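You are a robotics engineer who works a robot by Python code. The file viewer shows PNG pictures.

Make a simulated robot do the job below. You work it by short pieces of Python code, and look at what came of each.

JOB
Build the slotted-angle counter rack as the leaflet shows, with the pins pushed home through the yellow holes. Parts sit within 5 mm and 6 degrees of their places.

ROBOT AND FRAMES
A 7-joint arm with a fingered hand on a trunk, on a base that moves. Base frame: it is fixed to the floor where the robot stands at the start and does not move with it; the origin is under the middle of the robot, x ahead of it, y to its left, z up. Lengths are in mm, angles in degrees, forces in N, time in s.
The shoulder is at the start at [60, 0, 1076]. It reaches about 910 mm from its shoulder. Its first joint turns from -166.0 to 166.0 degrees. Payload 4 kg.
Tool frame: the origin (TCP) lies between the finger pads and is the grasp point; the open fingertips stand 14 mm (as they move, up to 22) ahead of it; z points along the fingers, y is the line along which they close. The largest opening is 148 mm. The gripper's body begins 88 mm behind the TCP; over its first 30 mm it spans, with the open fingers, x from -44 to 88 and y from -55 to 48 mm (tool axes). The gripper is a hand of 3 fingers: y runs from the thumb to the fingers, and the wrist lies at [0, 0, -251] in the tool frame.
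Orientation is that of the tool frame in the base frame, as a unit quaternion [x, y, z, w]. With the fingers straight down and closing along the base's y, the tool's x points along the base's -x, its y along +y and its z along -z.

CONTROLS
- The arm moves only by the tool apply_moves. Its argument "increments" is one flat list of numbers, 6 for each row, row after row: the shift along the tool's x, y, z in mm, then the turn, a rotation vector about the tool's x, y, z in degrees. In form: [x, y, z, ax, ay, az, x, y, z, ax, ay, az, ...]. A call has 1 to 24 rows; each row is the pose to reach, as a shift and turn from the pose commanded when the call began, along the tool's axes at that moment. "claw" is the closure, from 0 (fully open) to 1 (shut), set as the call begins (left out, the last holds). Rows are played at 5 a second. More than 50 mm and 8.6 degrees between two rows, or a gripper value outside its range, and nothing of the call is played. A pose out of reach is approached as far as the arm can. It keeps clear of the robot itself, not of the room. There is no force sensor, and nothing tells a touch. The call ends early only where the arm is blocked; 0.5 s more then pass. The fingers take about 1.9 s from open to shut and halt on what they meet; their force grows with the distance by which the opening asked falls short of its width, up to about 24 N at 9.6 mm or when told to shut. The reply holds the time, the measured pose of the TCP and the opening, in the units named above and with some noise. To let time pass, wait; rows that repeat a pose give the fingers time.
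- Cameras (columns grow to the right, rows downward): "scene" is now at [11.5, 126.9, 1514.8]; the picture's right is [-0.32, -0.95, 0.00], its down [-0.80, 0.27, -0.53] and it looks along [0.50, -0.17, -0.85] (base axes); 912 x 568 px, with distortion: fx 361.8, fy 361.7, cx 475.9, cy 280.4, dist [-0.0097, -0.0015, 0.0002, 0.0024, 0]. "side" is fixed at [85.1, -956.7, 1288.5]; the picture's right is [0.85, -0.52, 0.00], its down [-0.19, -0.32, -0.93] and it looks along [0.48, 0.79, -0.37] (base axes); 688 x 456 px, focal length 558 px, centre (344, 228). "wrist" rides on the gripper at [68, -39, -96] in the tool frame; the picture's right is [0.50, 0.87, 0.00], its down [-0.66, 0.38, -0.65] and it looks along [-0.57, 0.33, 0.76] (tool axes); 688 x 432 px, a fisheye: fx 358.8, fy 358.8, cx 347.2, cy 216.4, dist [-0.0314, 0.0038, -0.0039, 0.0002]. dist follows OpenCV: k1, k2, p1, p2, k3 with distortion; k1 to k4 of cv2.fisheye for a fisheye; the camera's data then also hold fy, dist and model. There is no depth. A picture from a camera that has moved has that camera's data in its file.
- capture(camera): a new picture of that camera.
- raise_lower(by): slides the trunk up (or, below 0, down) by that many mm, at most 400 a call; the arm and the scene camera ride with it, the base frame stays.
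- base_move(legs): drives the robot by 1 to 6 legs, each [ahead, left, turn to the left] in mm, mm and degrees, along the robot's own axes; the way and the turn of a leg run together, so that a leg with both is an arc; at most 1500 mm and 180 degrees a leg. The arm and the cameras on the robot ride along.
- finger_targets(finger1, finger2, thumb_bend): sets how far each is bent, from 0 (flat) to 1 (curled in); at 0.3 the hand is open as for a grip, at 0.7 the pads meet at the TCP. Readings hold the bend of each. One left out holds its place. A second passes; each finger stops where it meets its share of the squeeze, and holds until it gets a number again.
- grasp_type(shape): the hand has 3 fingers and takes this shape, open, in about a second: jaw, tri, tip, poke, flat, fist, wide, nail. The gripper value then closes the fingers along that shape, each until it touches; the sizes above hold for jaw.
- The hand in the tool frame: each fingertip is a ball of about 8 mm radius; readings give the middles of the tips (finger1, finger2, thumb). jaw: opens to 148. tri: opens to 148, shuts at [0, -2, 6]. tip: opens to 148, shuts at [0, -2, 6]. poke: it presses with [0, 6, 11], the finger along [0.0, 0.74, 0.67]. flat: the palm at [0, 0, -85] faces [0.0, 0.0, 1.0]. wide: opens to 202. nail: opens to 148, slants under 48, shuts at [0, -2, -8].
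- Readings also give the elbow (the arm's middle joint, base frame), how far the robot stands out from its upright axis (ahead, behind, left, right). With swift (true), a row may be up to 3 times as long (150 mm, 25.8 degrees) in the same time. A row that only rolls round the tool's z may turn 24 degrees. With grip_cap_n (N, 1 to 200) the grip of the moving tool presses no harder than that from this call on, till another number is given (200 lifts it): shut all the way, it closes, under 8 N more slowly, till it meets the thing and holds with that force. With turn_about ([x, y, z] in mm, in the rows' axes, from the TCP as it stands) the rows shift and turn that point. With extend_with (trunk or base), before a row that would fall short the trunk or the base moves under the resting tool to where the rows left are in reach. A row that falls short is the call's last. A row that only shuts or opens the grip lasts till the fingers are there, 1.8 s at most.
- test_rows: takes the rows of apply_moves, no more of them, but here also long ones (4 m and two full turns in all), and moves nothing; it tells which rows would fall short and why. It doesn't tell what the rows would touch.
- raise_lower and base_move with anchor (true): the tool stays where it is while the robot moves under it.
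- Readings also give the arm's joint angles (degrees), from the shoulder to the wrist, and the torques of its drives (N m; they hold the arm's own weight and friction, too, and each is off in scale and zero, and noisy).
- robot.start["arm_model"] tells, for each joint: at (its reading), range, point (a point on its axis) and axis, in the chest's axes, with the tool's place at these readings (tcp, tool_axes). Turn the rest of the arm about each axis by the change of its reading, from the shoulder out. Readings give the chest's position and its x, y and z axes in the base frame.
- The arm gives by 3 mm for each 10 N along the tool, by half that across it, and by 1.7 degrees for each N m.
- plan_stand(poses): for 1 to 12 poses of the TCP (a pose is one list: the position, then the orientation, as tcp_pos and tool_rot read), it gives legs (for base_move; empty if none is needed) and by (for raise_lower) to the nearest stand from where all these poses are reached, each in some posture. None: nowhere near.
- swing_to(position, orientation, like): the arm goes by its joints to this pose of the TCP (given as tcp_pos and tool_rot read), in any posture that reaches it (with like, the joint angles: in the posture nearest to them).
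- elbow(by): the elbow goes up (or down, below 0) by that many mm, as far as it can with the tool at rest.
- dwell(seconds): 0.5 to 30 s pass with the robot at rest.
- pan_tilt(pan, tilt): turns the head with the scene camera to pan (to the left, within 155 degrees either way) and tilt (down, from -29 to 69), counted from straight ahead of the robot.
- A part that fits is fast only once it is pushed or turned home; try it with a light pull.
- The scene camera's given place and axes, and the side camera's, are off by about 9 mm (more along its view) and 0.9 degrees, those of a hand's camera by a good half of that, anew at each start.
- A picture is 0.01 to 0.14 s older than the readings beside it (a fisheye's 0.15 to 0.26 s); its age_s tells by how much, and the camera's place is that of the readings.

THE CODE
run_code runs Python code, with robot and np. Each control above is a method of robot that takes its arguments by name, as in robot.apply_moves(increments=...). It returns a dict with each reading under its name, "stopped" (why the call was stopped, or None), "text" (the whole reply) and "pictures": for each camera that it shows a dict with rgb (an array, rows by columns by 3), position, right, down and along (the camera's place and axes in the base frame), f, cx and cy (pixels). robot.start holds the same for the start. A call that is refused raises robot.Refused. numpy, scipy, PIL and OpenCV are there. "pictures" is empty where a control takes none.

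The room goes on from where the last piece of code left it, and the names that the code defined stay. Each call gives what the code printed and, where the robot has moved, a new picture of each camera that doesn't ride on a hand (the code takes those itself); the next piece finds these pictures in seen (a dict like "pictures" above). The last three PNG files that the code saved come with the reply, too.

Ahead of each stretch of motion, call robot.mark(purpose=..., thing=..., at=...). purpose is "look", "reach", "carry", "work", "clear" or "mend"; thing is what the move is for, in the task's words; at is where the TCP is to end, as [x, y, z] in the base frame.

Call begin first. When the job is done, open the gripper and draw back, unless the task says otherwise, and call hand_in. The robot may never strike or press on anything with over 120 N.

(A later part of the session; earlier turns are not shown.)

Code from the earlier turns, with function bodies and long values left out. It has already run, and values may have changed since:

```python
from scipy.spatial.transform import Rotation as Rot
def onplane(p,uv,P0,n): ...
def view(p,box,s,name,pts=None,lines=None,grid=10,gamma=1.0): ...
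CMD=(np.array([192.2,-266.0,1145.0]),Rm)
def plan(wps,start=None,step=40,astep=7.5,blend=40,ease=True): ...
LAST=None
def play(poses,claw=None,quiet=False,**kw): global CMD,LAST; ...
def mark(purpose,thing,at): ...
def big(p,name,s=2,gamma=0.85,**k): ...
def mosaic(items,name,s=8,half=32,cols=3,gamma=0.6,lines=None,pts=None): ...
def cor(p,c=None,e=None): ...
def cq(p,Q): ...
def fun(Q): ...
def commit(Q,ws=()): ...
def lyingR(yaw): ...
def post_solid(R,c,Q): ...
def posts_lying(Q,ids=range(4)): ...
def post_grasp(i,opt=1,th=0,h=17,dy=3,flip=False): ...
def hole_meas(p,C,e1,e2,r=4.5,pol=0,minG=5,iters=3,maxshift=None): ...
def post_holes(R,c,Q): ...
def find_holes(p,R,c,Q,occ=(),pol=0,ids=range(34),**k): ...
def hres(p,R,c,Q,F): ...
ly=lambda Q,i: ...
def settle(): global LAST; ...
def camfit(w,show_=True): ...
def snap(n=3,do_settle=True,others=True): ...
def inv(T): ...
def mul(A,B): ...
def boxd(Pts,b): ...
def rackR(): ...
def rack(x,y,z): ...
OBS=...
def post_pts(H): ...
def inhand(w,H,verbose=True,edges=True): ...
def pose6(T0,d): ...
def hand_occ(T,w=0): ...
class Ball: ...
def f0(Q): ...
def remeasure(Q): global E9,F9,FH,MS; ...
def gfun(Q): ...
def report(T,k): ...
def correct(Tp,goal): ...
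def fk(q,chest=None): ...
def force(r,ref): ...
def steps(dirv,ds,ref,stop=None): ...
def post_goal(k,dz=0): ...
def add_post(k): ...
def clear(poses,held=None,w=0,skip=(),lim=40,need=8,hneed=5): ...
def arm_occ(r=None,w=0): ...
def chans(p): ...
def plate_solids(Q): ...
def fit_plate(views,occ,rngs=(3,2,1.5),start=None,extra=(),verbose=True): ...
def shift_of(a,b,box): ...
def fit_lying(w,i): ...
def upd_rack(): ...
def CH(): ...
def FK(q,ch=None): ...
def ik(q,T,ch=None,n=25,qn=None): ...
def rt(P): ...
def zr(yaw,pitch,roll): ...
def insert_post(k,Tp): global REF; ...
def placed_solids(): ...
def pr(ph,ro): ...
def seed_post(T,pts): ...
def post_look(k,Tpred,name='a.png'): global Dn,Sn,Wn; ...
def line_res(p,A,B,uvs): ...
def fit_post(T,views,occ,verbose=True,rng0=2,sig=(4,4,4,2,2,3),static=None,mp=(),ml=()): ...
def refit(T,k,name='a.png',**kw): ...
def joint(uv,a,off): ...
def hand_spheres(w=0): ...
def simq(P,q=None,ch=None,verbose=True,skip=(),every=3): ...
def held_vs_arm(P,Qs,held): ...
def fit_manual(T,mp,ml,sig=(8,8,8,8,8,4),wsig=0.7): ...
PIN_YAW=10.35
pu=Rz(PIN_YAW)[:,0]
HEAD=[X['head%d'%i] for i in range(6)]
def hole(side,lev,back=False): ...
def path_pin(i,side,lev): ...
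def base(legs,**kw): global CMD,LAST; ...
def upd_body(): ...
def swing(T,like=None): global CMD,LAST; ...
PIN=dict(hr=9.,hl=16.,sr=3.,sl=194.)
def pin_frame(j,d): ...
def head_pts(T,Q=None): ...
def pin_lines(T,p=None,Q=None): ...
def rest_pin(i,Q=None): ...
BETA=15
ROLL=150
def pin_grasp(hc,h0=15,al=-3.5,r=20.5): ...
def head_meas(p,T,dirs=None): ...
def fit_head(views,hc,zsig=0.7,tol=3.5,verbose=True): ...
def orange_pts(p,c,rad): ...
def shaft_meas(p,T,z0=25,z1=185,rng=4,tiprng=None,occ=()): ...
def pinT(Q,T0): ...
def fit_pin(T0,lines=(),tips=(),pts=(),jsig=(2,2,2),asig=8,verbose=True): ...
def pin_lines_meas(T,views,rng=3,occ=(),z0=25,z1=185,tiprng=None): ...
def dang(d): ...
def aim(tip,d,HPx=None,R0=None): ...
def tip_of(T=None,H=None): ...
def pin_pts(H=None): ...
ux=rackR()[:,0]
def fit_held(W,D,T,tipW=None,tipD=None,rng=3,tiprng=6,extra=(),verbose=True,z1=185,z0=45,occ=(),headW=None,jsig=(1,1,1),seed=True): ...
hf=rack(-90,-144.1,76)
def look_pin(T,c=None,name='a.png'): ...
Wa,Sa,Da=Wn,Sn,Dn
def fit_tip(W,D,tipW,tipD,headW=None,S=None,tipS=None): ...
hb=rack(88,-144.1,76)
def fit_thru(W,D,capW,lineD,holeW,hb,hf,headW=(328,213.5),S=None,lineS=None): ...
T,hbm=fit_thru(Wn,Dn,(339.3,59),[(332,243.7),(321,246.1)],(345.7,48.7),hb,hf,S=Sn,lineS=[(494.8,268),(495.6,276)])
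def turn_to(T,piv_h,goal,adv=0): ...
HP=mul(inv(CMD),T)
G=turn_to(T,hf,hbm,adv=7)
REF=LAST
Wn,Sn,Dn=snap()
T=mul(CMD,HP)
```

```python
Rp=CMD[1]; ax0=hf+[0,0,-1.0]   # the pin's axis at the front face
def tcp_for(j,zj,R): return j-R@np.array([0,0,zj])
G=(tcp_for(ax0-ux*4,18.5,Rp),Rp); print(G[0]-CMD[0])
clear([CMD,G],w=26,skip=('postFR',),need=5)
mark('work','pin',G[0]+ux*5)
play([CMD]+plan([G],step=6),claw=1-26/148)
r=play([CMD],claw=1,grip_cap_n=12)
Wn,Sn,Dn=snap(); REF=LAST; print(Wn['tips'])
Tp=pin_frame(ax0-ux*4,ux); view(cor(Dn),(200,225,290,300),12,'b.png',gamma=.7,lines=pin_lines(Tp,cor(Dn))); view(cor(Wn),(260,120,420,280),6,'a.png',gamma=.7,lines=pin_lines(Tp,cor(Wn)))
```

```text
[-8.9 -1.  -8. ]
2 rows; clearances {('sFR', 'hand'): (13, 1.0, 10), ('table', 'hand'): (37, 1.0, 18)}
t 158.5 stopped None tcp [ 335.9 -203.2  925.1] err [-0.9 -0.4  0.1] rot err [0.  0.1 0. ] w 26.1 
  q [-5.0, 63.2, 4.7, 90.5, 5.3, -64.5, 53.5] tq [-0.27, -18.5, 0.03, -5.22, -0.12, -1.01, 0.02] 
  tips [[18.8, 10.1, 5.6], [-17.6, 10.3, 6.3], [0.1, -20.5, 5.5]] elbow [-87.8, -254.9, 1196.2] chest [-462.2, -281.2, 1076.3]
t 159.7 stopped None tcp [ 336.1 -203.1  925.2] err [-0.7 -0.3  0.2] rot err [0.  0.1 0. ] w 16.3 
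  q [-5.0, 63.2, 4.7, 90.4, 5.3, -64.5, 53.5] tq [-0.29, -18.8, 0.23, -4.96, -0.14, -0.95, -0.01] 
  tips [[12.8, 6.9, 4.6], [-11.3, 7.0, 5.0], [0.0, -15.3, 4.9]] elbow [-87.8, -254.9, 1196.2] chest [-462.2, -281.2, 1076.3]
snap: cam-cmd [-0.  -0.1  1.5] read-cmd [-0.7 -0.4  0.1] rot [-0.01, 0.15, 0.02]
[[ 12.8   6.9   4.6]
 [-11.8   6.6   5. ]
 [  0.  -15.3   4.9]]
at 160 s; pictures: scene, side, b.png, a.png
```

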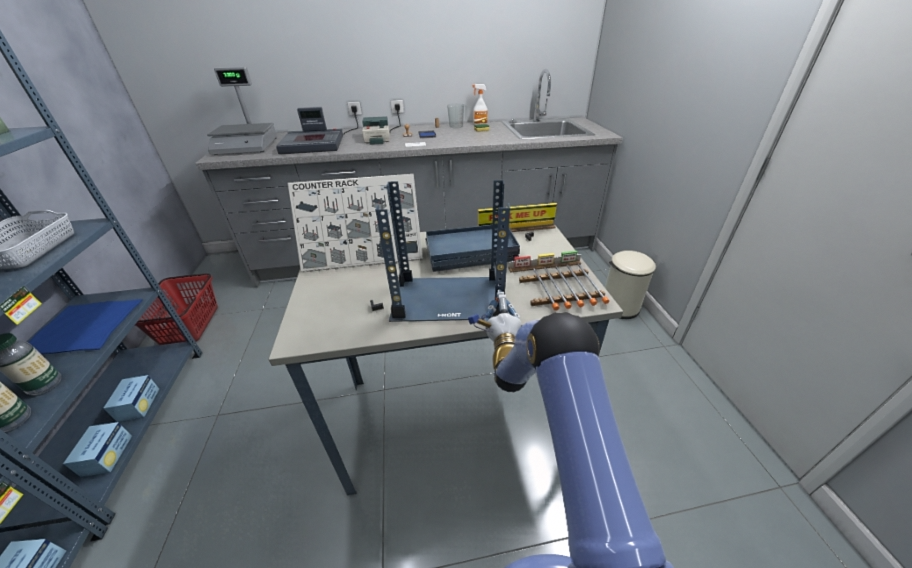

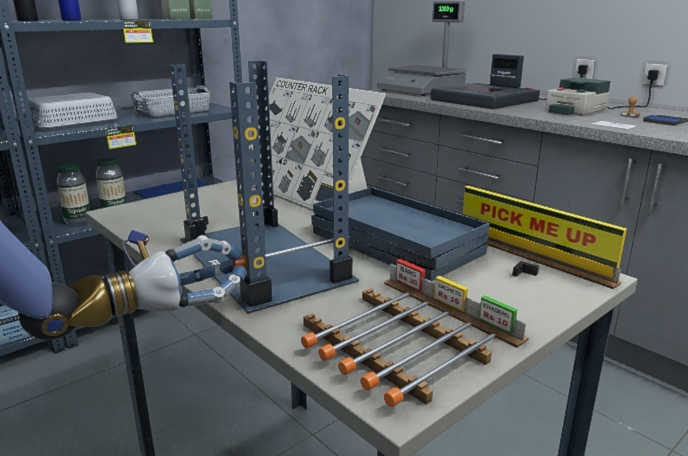

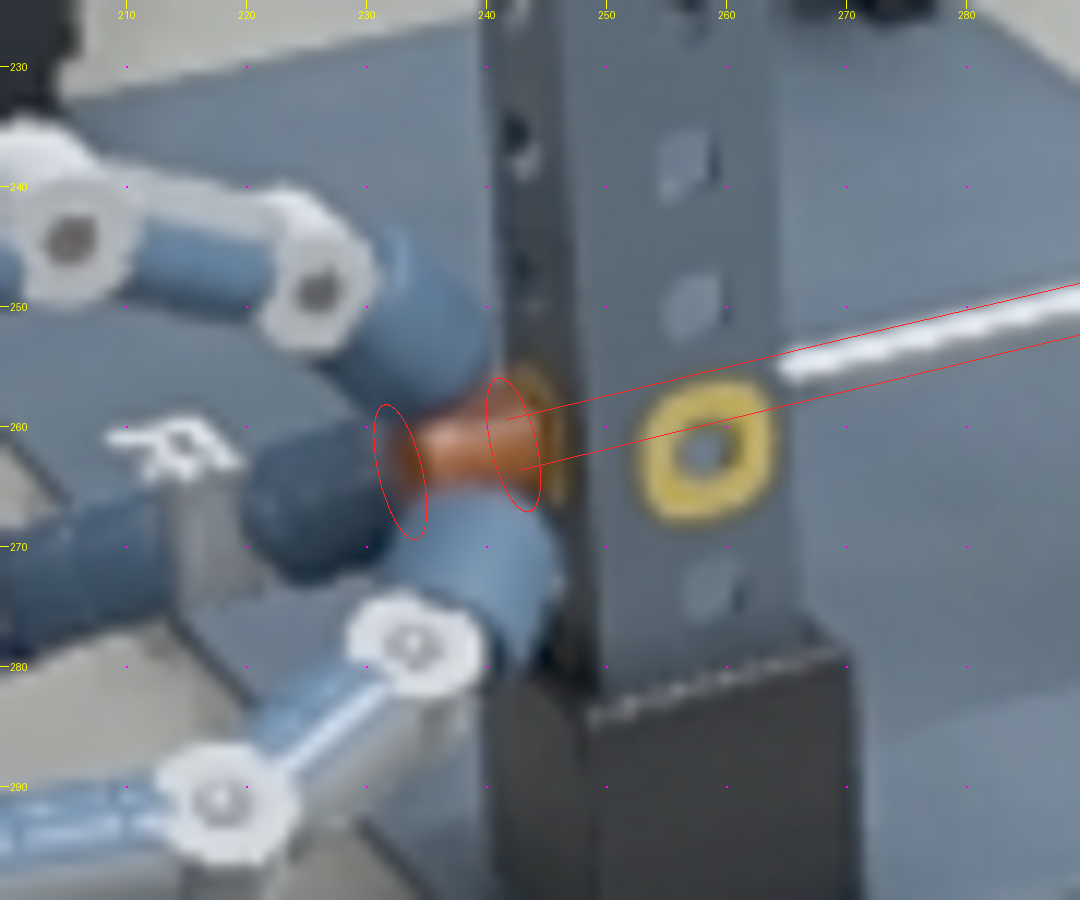

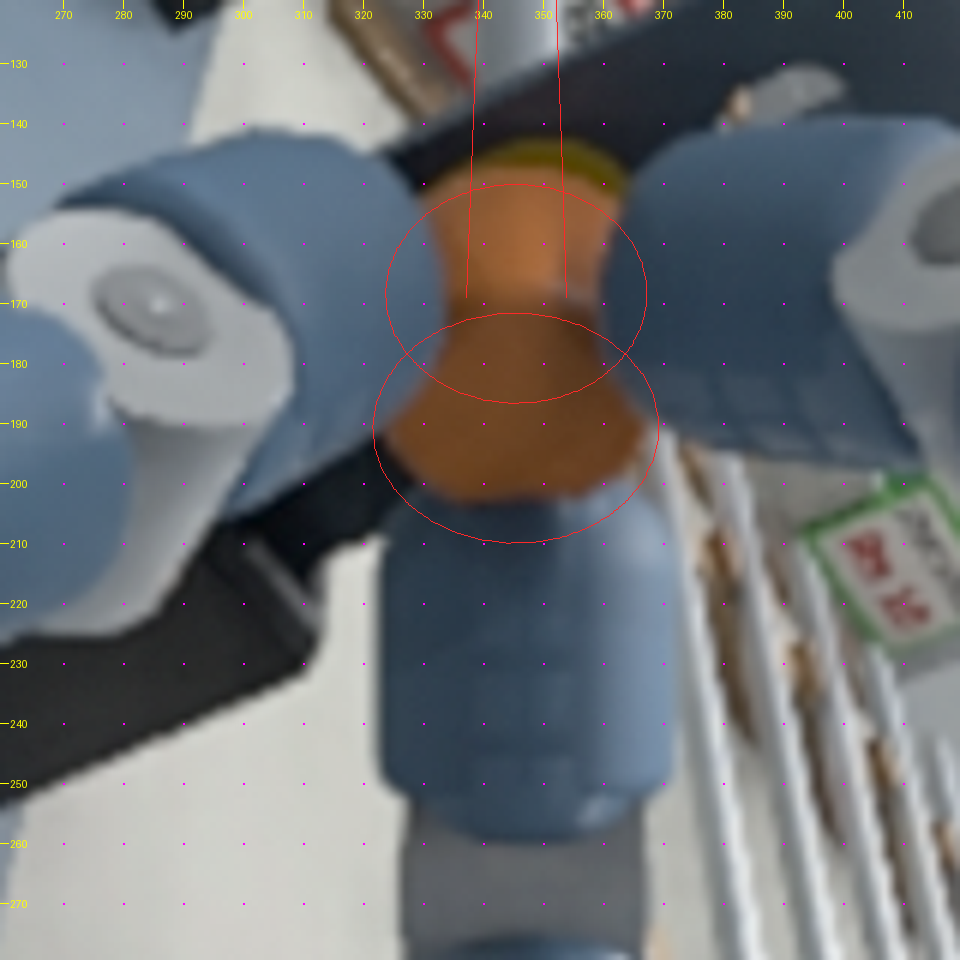

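```python
Dprev=Dn
F=steps(ux,[2.5,4.5,6],REF,stop=5)
Wn,Sn,Dn=snap(); print(Wn['tips'],force(LAST,REF))
Tp=pin_frame(ax0,ux); view(cor(Dn),(200,225,290,300),12,'b.png',gamma=.7,lines=pin_lines(Tp,cor(Dn))); view(cor(Wn),(260,120,420,280),6,'a.png',gamma=.7,lines=pin_lines(Tp,cor(Wn)))
print(shift_of(Dprev,Dn,(250,90,264,250)),shift_of(Dprev,Dn,(250,280,275,312)),shift_of(Dprev,Dn,(330,80,350,280)))
```

```text
cmd 2.5 moved 2.2 F [-0.6  0.1  0.4] t 161.0
cmd 4.5 moved 3.7 F [-5.2 -0.2  0.8] t 161.5
snap: cam-cmd [-2.8  0.3 -1.5] read-cmd [-0.8  0.2  0.1] rot [-0.01, 0.16, -0.02]
[[ 12.8   6.9   4.6]
 [-11.5   7.2   4.6]
 [ -0.3 -13.3   5.4]] [-4.7 -0.3  0.7]
[0.019999999552965164, -0.019999999552965164] [-0.0, -0.019999999552965164] [0.009999999776482582, 0.0]
at 162 s; pictures: scene, side, b.png, a.png
```

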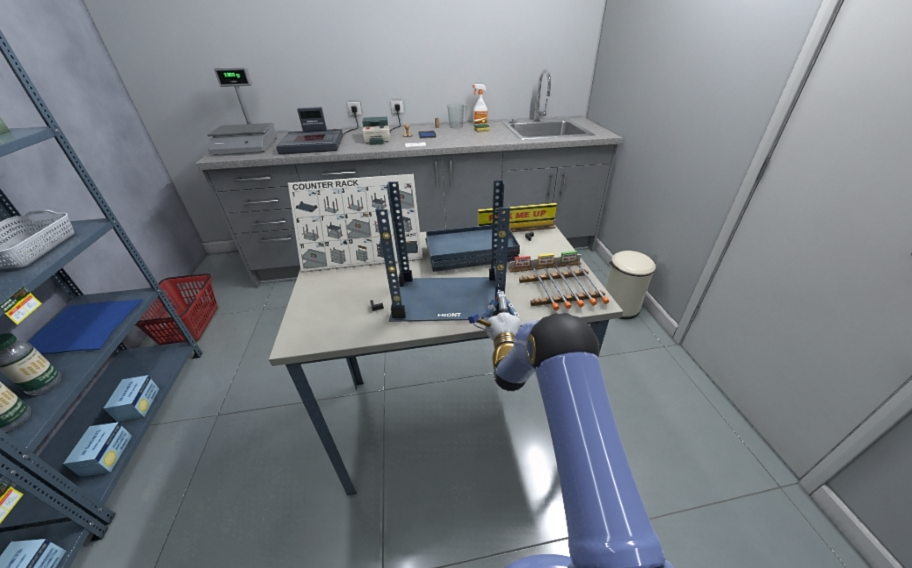

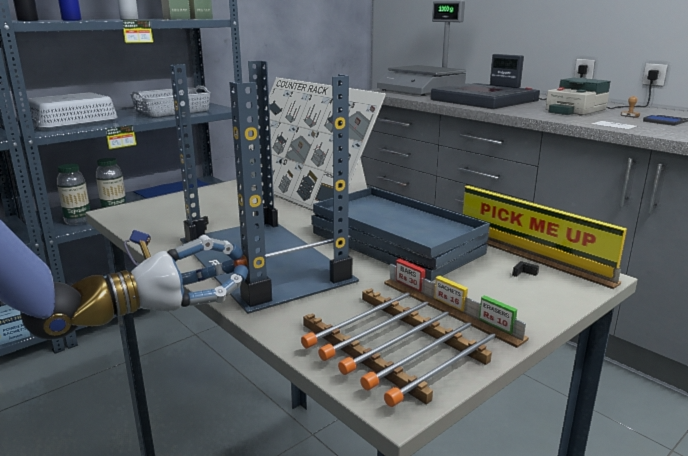

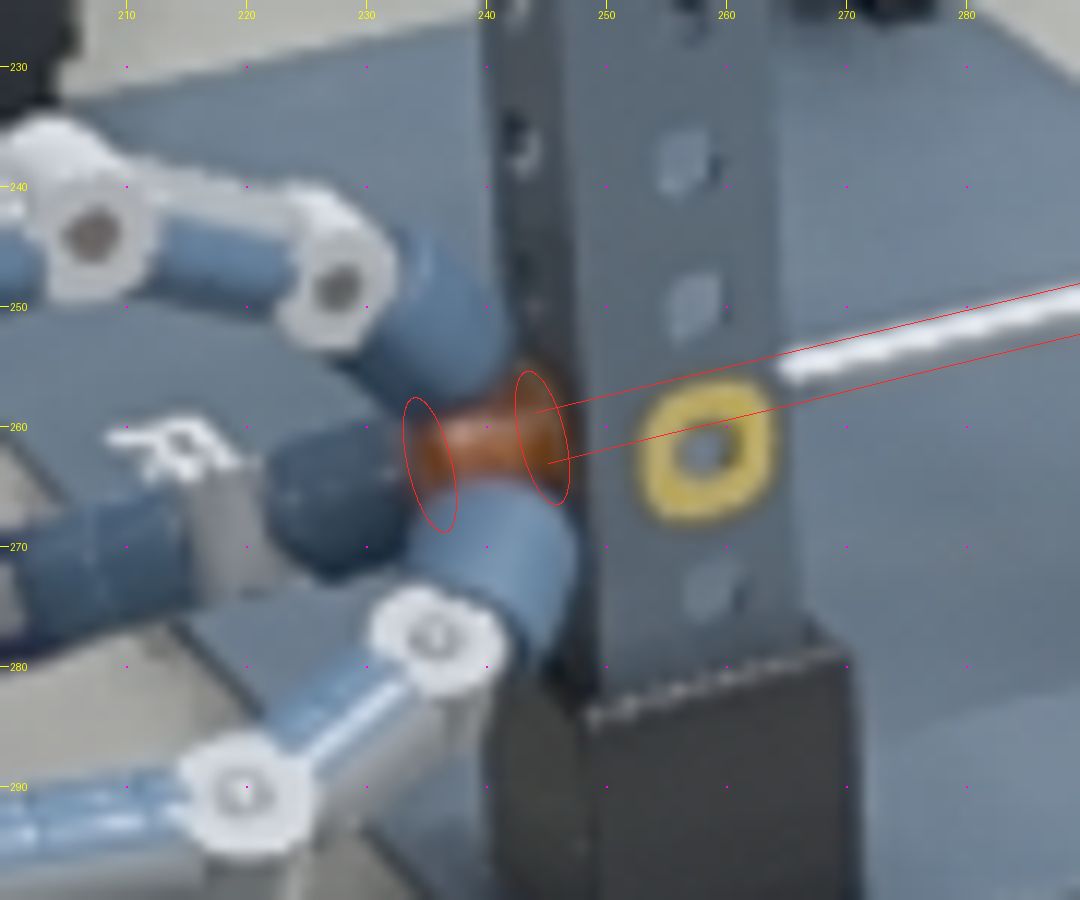

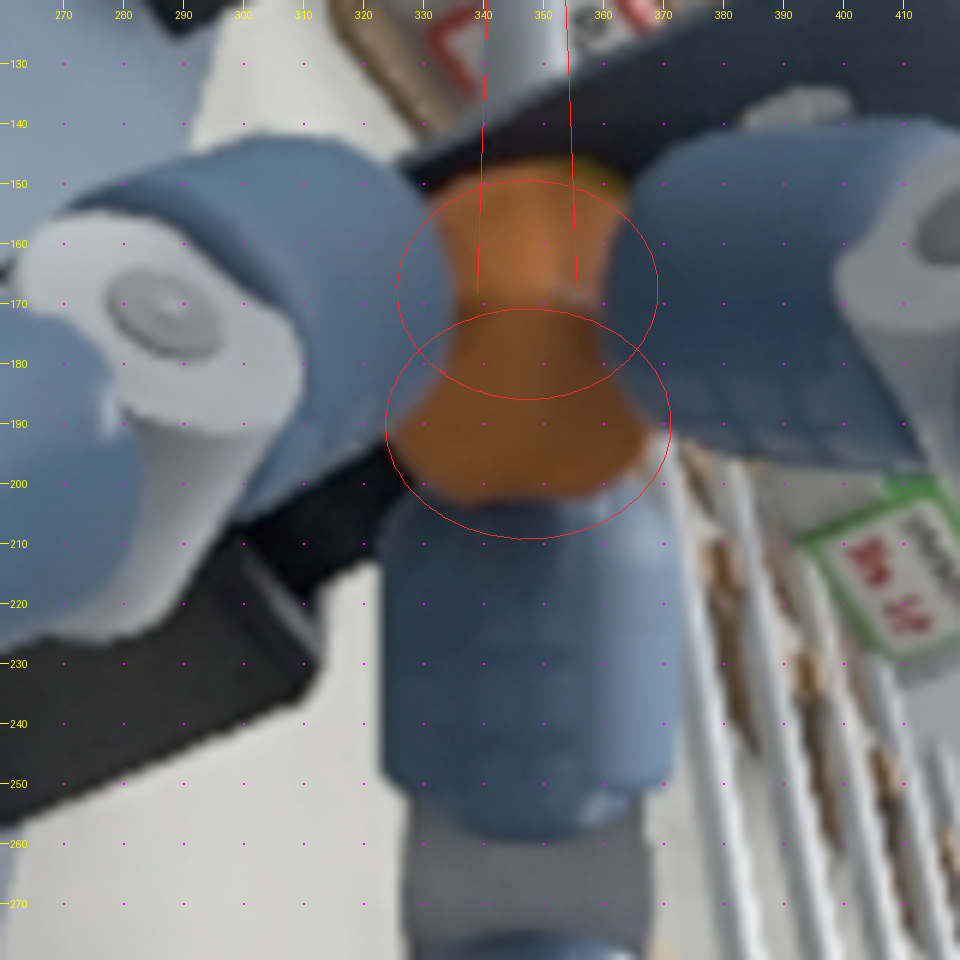

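```python
Dprev=Dn; Wprev=Wn; PH=CMD
F=steps(-ux,[2,4.5],REF,stop=3.5)
Wn,Sn,Dn=snap(); print(Wn['tips'],force(LAST,REF))
mosaic([(Dprev,(240,262)),(Dn,(240,262)),(Wprev,(347,165)),(Wn,(347,165))],'a.png',s=12,half=24,cols=2,gamma=.7)
print(shift_of(Dprev,Dn,(250,90,264,250)),shift_of(Dprev,Dn,(250,280,275,312)),shift_of(Dprev,Dn,(330,80,350,280)))
```

```text
cmd 2.0 moved 1.0 F [-0.4  0.1  0.5] t 162.3
cmd 4.5 moved 3.6 F [-0.3  0.3  0.2] t 162.9
snap: cam-cmd [-1.5 -0.1 -0.4] read-cmd [ 0.9 -0.7  0.2] rot [-0.1, 0.15, 0.08]
[[ 12.8   6.9   4.6]
 [-11.5   7.2   4.6]
 [ -0.3 -13.3   5.4]] [-0.2  0.2  0.5]
[-0.019999999552965164, 0.0] [0.009999999776482582, 0.009999999776482582] [-0.0, -0.0]
at 163 s; pictures: scene, side, a.png
```

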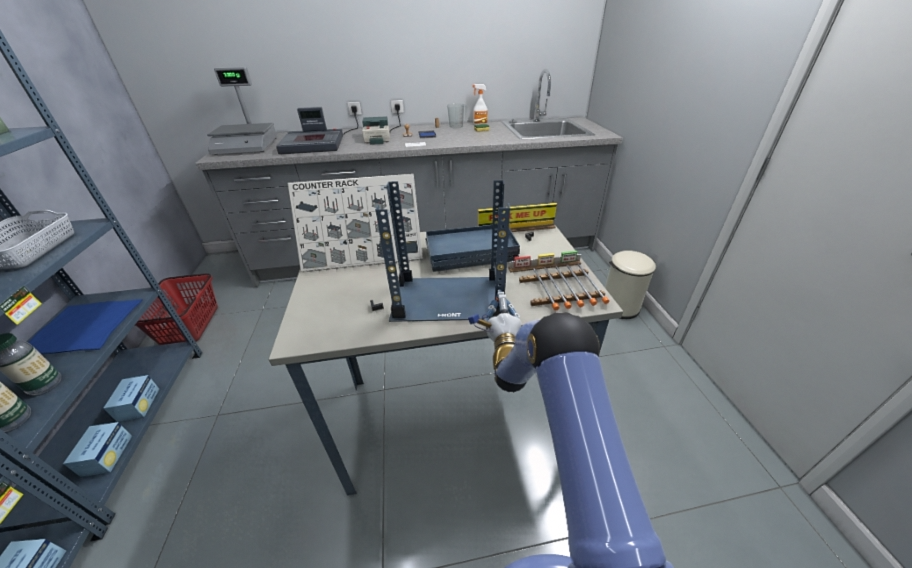

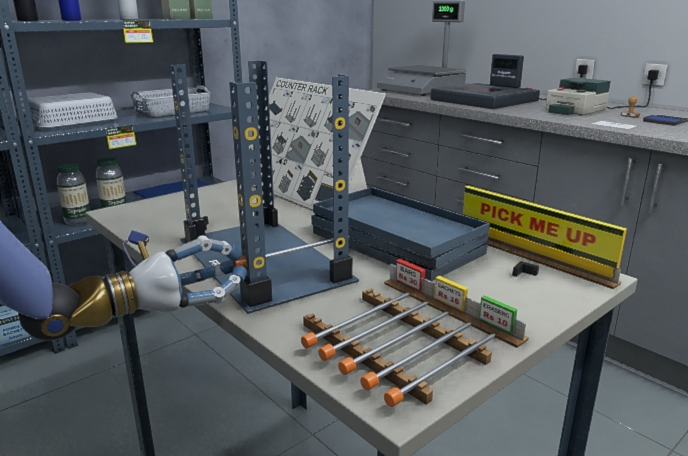

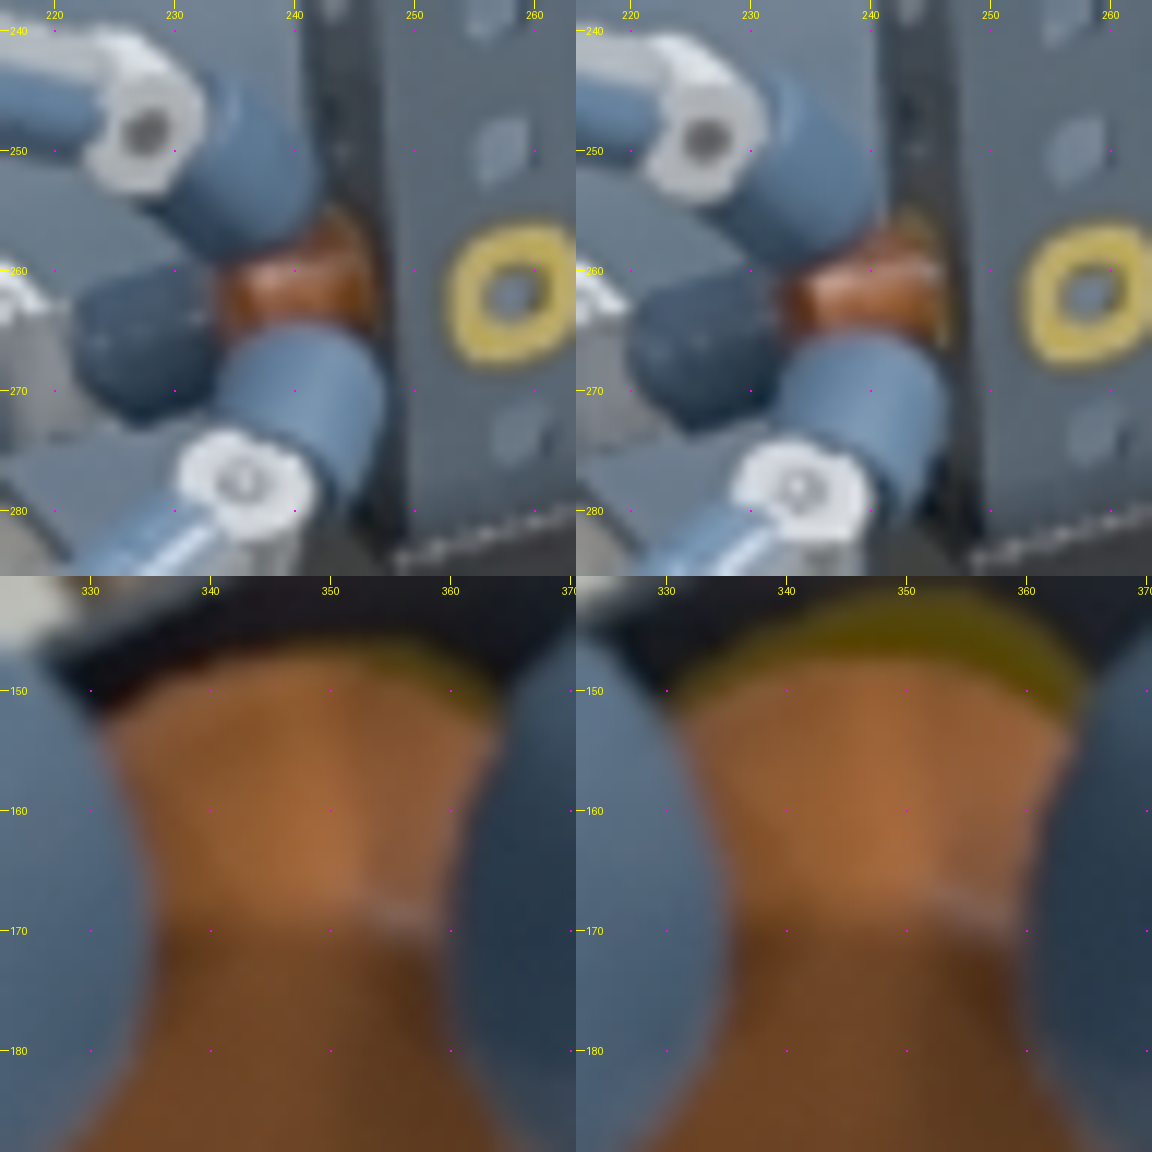

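```python
print('since before the pin',shift_of(Da,Dn,(232,85,264,200)),shift_of(Da,Dn,(250,285,275,312)),shift_of(Da,Dn,(330,70,350,200)))
Dprev=Dn
F=steps(ux,[4.5,5.7],REF,stop=7)
Wn,Sn,Dn=snap(); print(Wn['tips'],force(LAST,REF))
mosaic([(Dprev,(240,262)),(Dn,(240,262)),(Wprev,(347,165)),(Wn,(347,165))],'a.png',s=12,half=24,cols=2,gamma=.7)
print(shift_of(Dprev,Dn,(232,85,264,200)),shift_of(Dprev,Dn,(250,285,275,312)),shift_of(Dprev,Dn,(330,80,350,280)))
```

```text
since before the pin [0.07000000029802322, 0.019999999552965164] [0.019999999552965164, 0.019999999552965164] [-0.019999999552965164, -0.009999999776482582]
cmd 4.5 moved 2.5 F [-5.1 -0.2  0.9] t 163.9
cmd 5.7 moved 2.7 F [-6.7 -0.1 -0.4] t 164.2
snap: cam-cmd [-3.1 -0.8 -1. ] read-cmd [-3.  -0.5 -0.6] rot [-0.07, 0.2, 0.07]
[[ 12.8   6.9   4.6]
 [-11.5   7.2   4.6]
 [ -0.3 -13.3   5.4]] [-5.6 -0.3 -0.6]
[0.09000000357627869, -0.009999999776482582] [0.0, -0.009999999776482582] [0.019999999552965164, 0.009999999776482582]
at 165 s; pictures: scene, side, a.png
```

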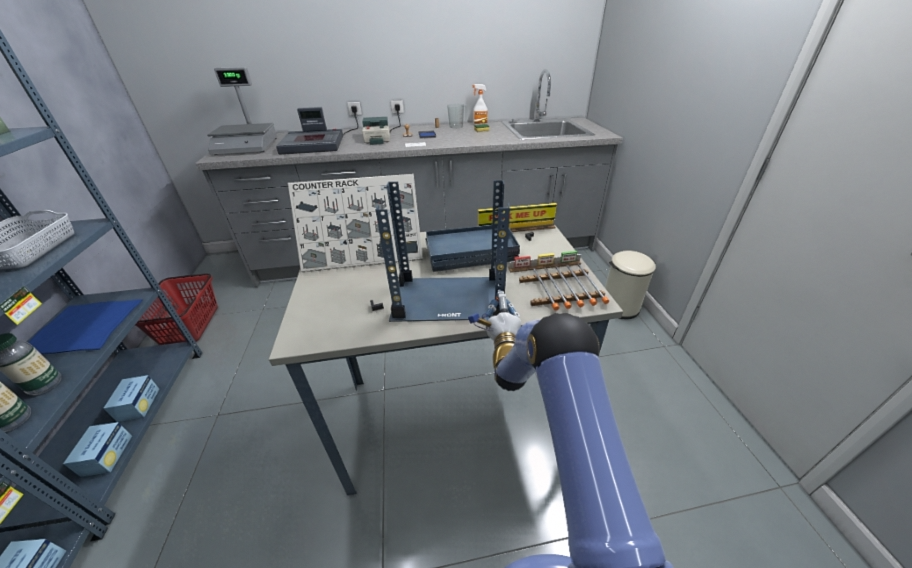

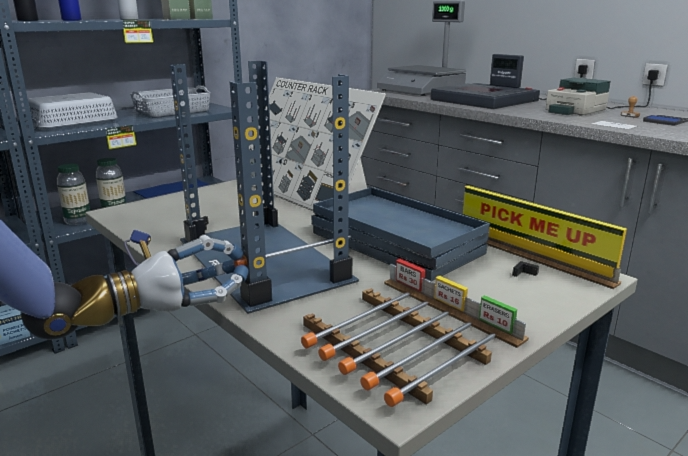

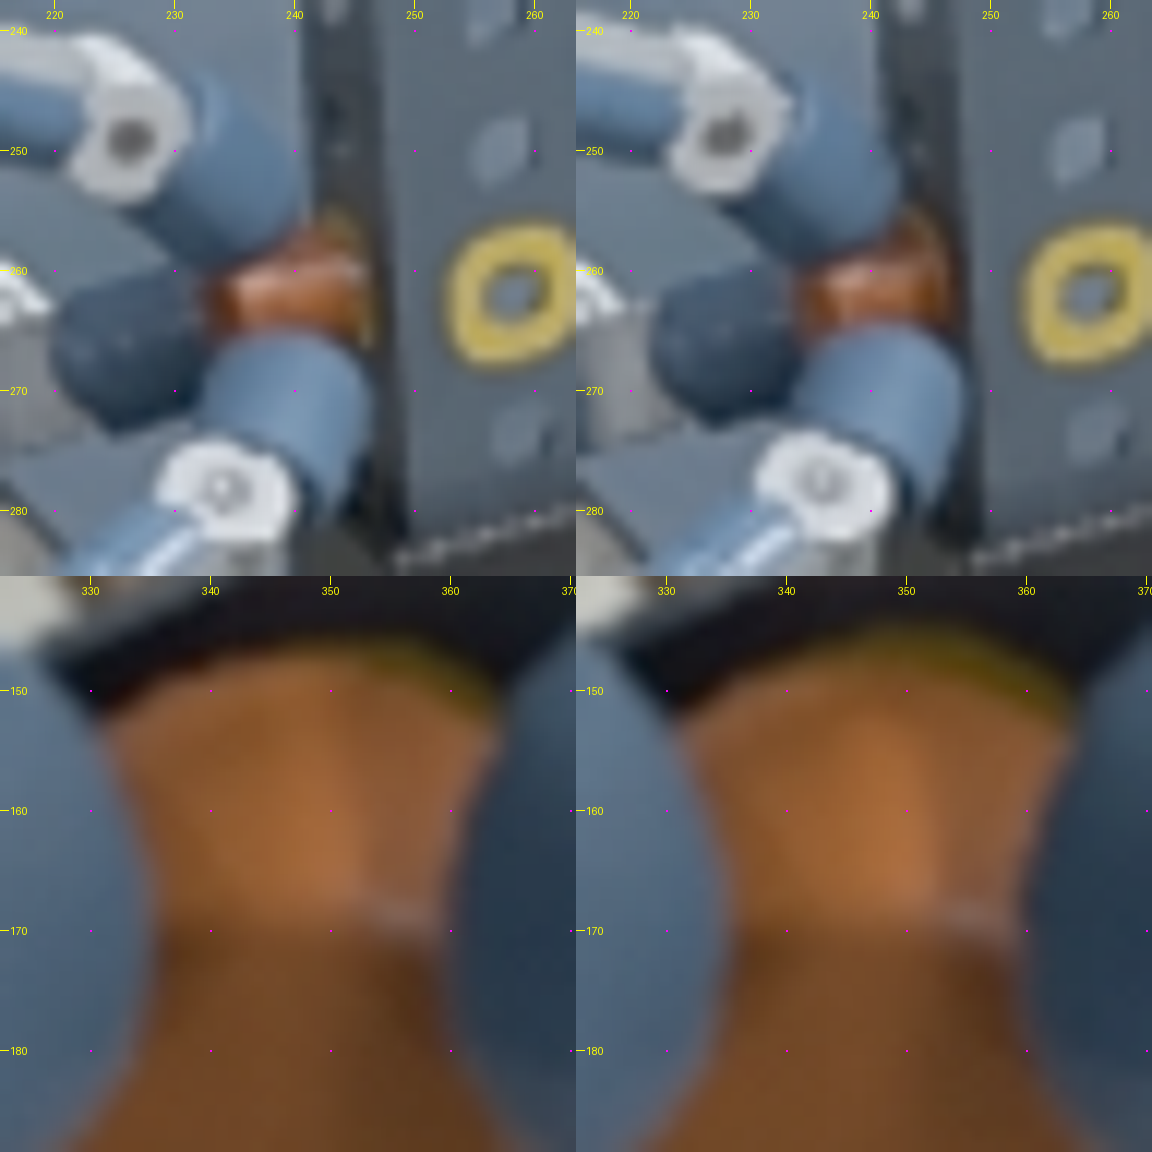

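```python
print(np.array(HEAD),BETA,ROLL,pu*100)
def pin_grasp2(hc,dz=4.3,al=-4.5):
    "tool axis passes dz above the head's centre, fingertips' plane (z=6) al along the pin"
    R=zr(PIN_YAW,90-BETA,ROLL); return hc+pu*al+np.array([0,0,dz])-R[:,2]*6,R
print(pin_grasp(HEAD[1],15,-3.8,20)[0],pin_grasp2(HEAD[1],5.1,-1.2)[0])
def pinbox(side,lev):
    pass
print(OBS['postFR'],OBS['pins'])
g=pin_grasp2(HEAD[1],4.3,-2.2); hov=(g[0]-g[1][:,2]*32,g[1])
P=[CMD]+plan([(CMD[0]-ux*45,CMD[1],25),(hov[0]-g[1][:,2]*22+[0,15,8],g[1],25),hov],step=35)
clear(P[2:],w=22,need=5); Qs=simq(P); rt(P)
```

```text
[[ 373.5 -332.5  869.5]
 [ 380.8 -372.   869.9]
 [ 387.8 -410.   869.4]
 [ 395.  -450.4  870.2]
 [ 402.6 -490.9  869.8]
 [ 410.4 -529.6  869.2]] 15 150 [98.4 18.   0. ]
[ 373.9 -373.2  876.5] [ 373.9 -373.2  876.6]
(array([ 373.3, -203.7, 1026.1]), array([[ 1., -0.,  0.],
       [ 0.,  1.,  0.],
       [ 0.,  0.,  1.]]), array([ 14.,  14., 170.])) (array([ 483. , -415. ,  862.8]), array([[ 1. , -0.2,  0. ],
       [ 0.2,  1. ,  0. ],
       [ 0. ,  0. ,  1. ]]), array([112., 125.,  15.]))
8 rows; clearances {('sFR', 'hand'): (38, 1.0, 15), ('pins', 'hand'): (7, 7.0, 15), ('table', 'hand'): (13, 7.0, 11)}
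0 [ -5  64   5  89   5 -64  53] err 0.0 elbow [ -86. -252. 1192.]
3 [  0  59   3 100  -2 -65  58] err 0.0 elbow [ -96. -278. 1221.]
6 [ 10  58  -1  95 -24 -53  71] err 0.0 elbow [-103. -336. 1225.]
9 [ 15  63  -1  83 -36 -46  80] err 0.0 elbow [ -97. -363. 1198.]
forearm clearance {} max q4 100
every row is in reach
at 165 s; pictures: scene, side
```

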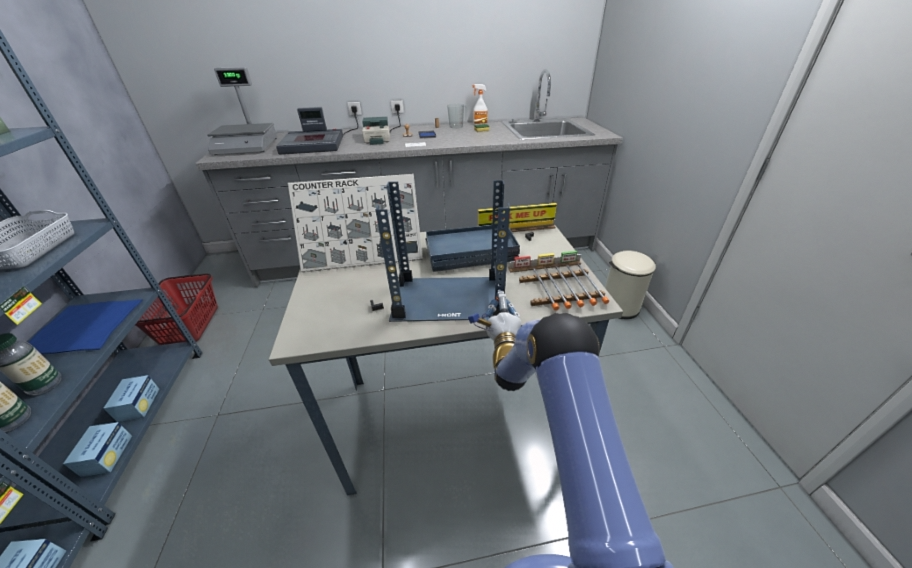

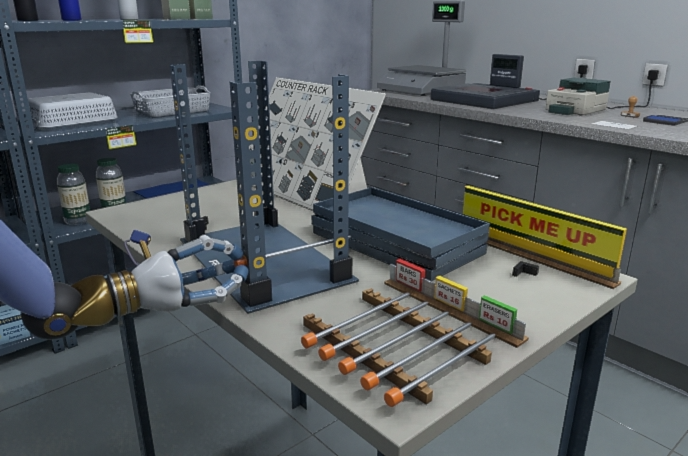

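```python
mark('clear','pin',P[2][0]); play(P[:3],claw=1-22/148,grip_cap_n=200,quiet=True) if False else None
mark('reach','pin',g[0]); play(P,claw=1-22/148,grip_cap_n=200)
Wn,Sn,Dn=snap()
hc=fit_head([Wn,Dn],HEAD[1]); print(hc-HEAD[1])
Tr=pin_frame(hc+pu*PIN['hl']/2,pu)
view(cor(Wn),(250,60,450,260),5,'a.png',lines=pin_lines(Tr,cor(Wn))); view(cor(Dn),(200,225,360,360),7,'b.png',gamma=.7,lines=pin_lines(Tr,cor(Dn))+pin_lines(Tp,cor(Dn)))
```

```text
t 168.0 stopped None tcp [ 341.7 -379.6  883.3] err [-0.8 -0.6 -0.7] rot err [ 0.1 -0.2 -0.3] w 21.6 
  q [14.9, 62.7, -0.7, 83.8, -35.8, -46.4, 80.1] tq [-0.78, -19.63, -0.18, -5.18, 0.29, -0.93, -0.02] 
  tips [[16.2, 9.1, 6.1], [-17.6, 10.2, 6.1], [0.4, -19.1, 6.4]] elbow [-97.4, -363.8, 1193.7] chest [-462.8, -281.1, 1075.7]
snap: cam-cmd [-2.9 -0.6 -0.5] read-cmd [-0.7 -0.4 -0.5] rot [0.01, -0.08, -0.14]
n 65 rms 0.71
   c [382.89, -371.99, 869.6] +- [0.34, 0.15, 0.21]
[ 2.1 -0.  -0.3]
at 168 s; pictures: scene, side, a.png, b.png
```

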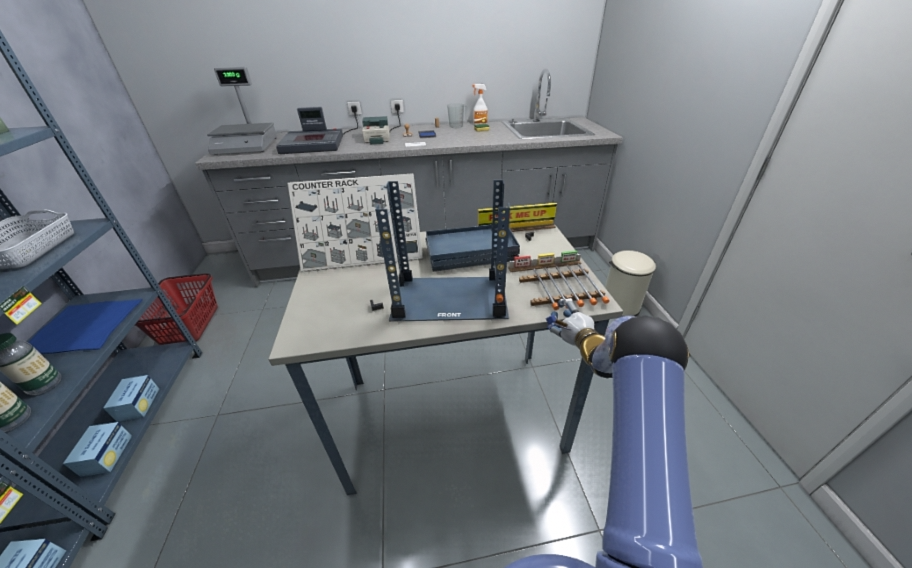

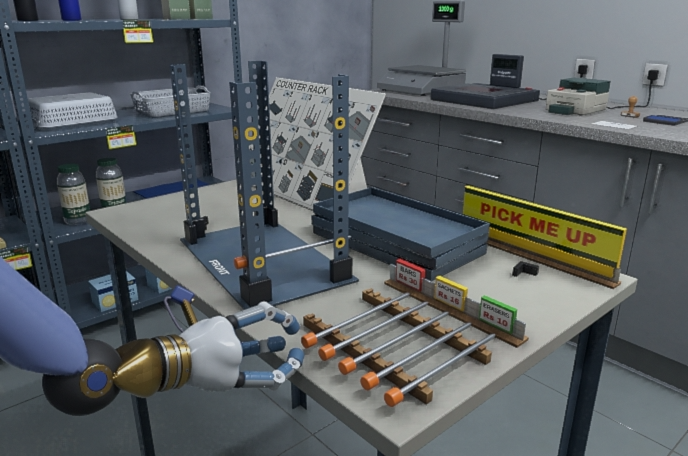

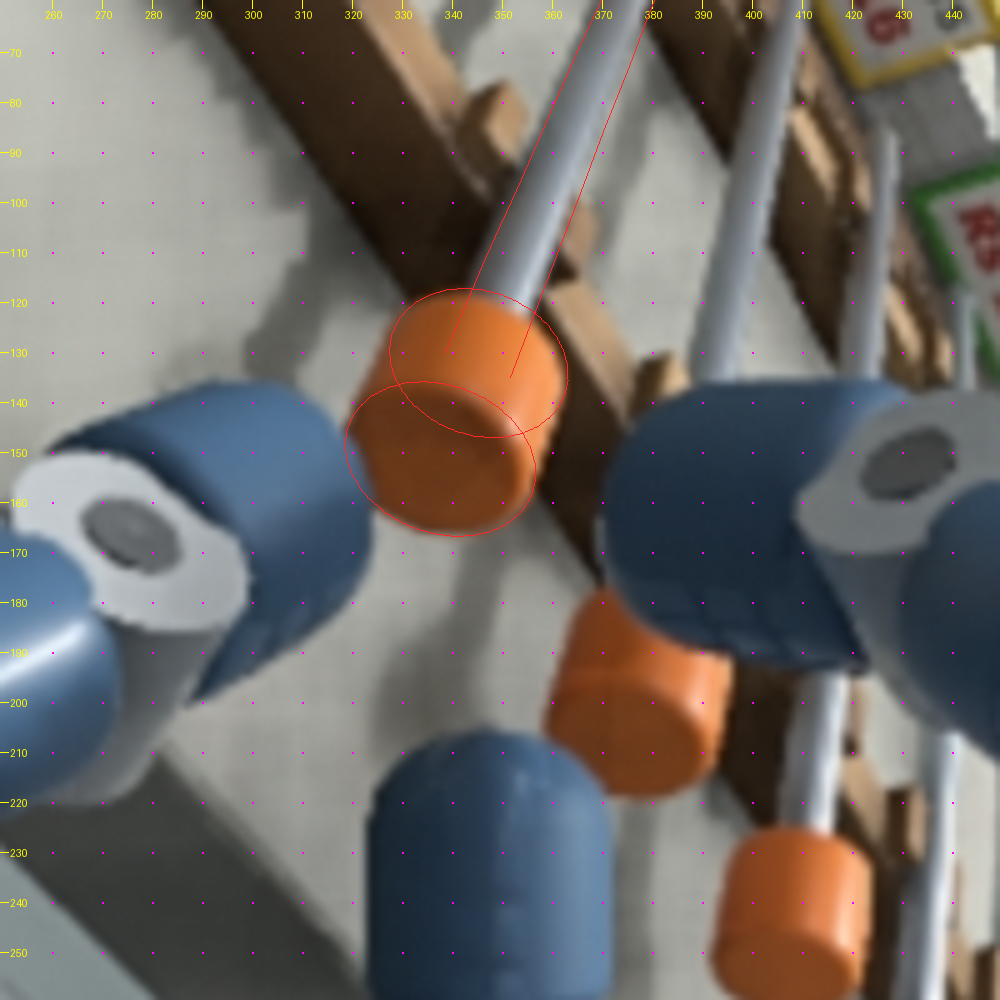

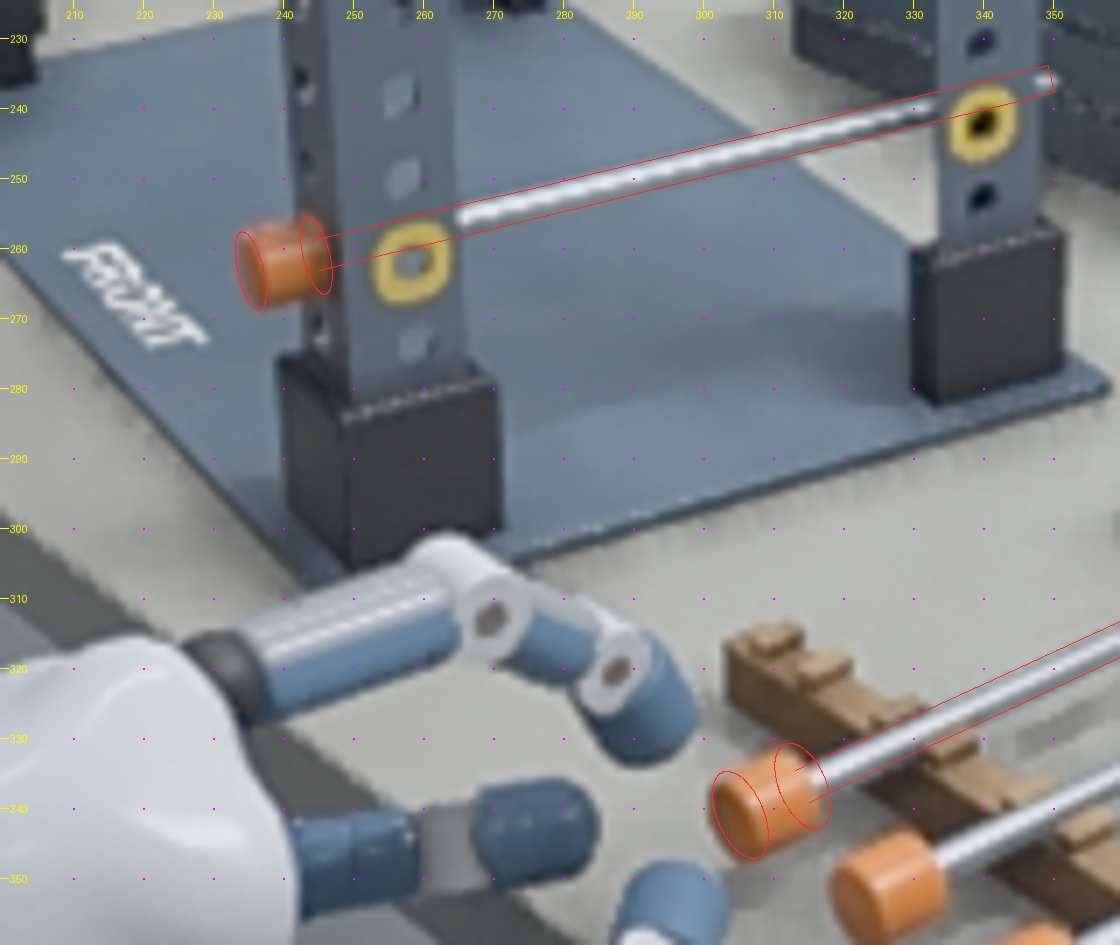

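```python
HEAD[1]=hc
def grab_pin(hc,al=-1.5,dz0=4.6,dz1=3.0):
    g=pin_grasp2(hc,dz0,al); mark('reach','pin',g[0]); play(plan([g],step=13),quiet=True)
    g2=(g[0]+[0,0,dz1-dz0],g[1]); r=play([g2],claw=1); return mul(inv(g2),pin_frame(hc+pu*PIN['hl']/2,pu))
HP=grab_pin(hc); print(HP[0])
G=(CMD[0]+[0,0,38]-pu*6,CMD[1]); mark('carry','pin',G[0]); play(plan([G],step=13))
Wn,Sn,Dn=snap(); print(Wn['tips'])
T=mul(CMD,HP)
big(cor(Wn),'a.png',s=2,lines=pin_lines(T,cor(Wn)))
view(cor(Dn),(270,260,430,360),8,'b.png',lines=pin_lines(T,cor(Dn)))
```

```text
t 170.6 stopped None tcp [ 376.5 -373.1  874.1] err [ 0.8  0.2 -0.1] rot err [ 0.2 -0.3 -0.1] w 16.3 
  q [13.1, 67.9, -1.1, 73.7, -36.5, -42.0, 83.4] tq [-0.34, -19.7, -0.29, -5.19, 0.19, -0.76, -0.01] 
  tips [[11.8, 6.0, 6.0], [-14.6, 9.1, 6.4], [-0.3, -16.5, 6.4]] elbow [-85.2, -357.8, 1167.7] chest [-462.9, -281.1, 1076.1]
[-0.4 -0.3 15.7]
t 172.1 stopped None tcp [ 368.3 -373.3  911.1] err [-1.5  1.1 -1.1] rot err [ 0.  -0.  -0.2] w 14.8 
  q [13.7, 62.1, -0.6, 78.1, -38.1, -40.7, 84.7] tq [-0.2, -19.83, 0.05, -6.68, 0.24, -1.01, 0.07] 
  tips [[8.9, 5.1, 5.4], [-11.7, 9.5, 4.5], [0.4, -14.5, 4.8]] elbow [-94.4, -358.2, 1199.3] chest [-462.7, -281.1, 1076.1]
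snap: cam-cmd [-0.2  0.4 -1.3] read-cmd [-1.6  1.  -1.3] rot [0.1, -0.06, -0.16]
[[  8.9   5.1   5.4]
 [-11.7   9.5   4.5]
 [  0.4 -14.5   4.8]]
at 173 s; pictures: scene, side, a.png, b.png
```

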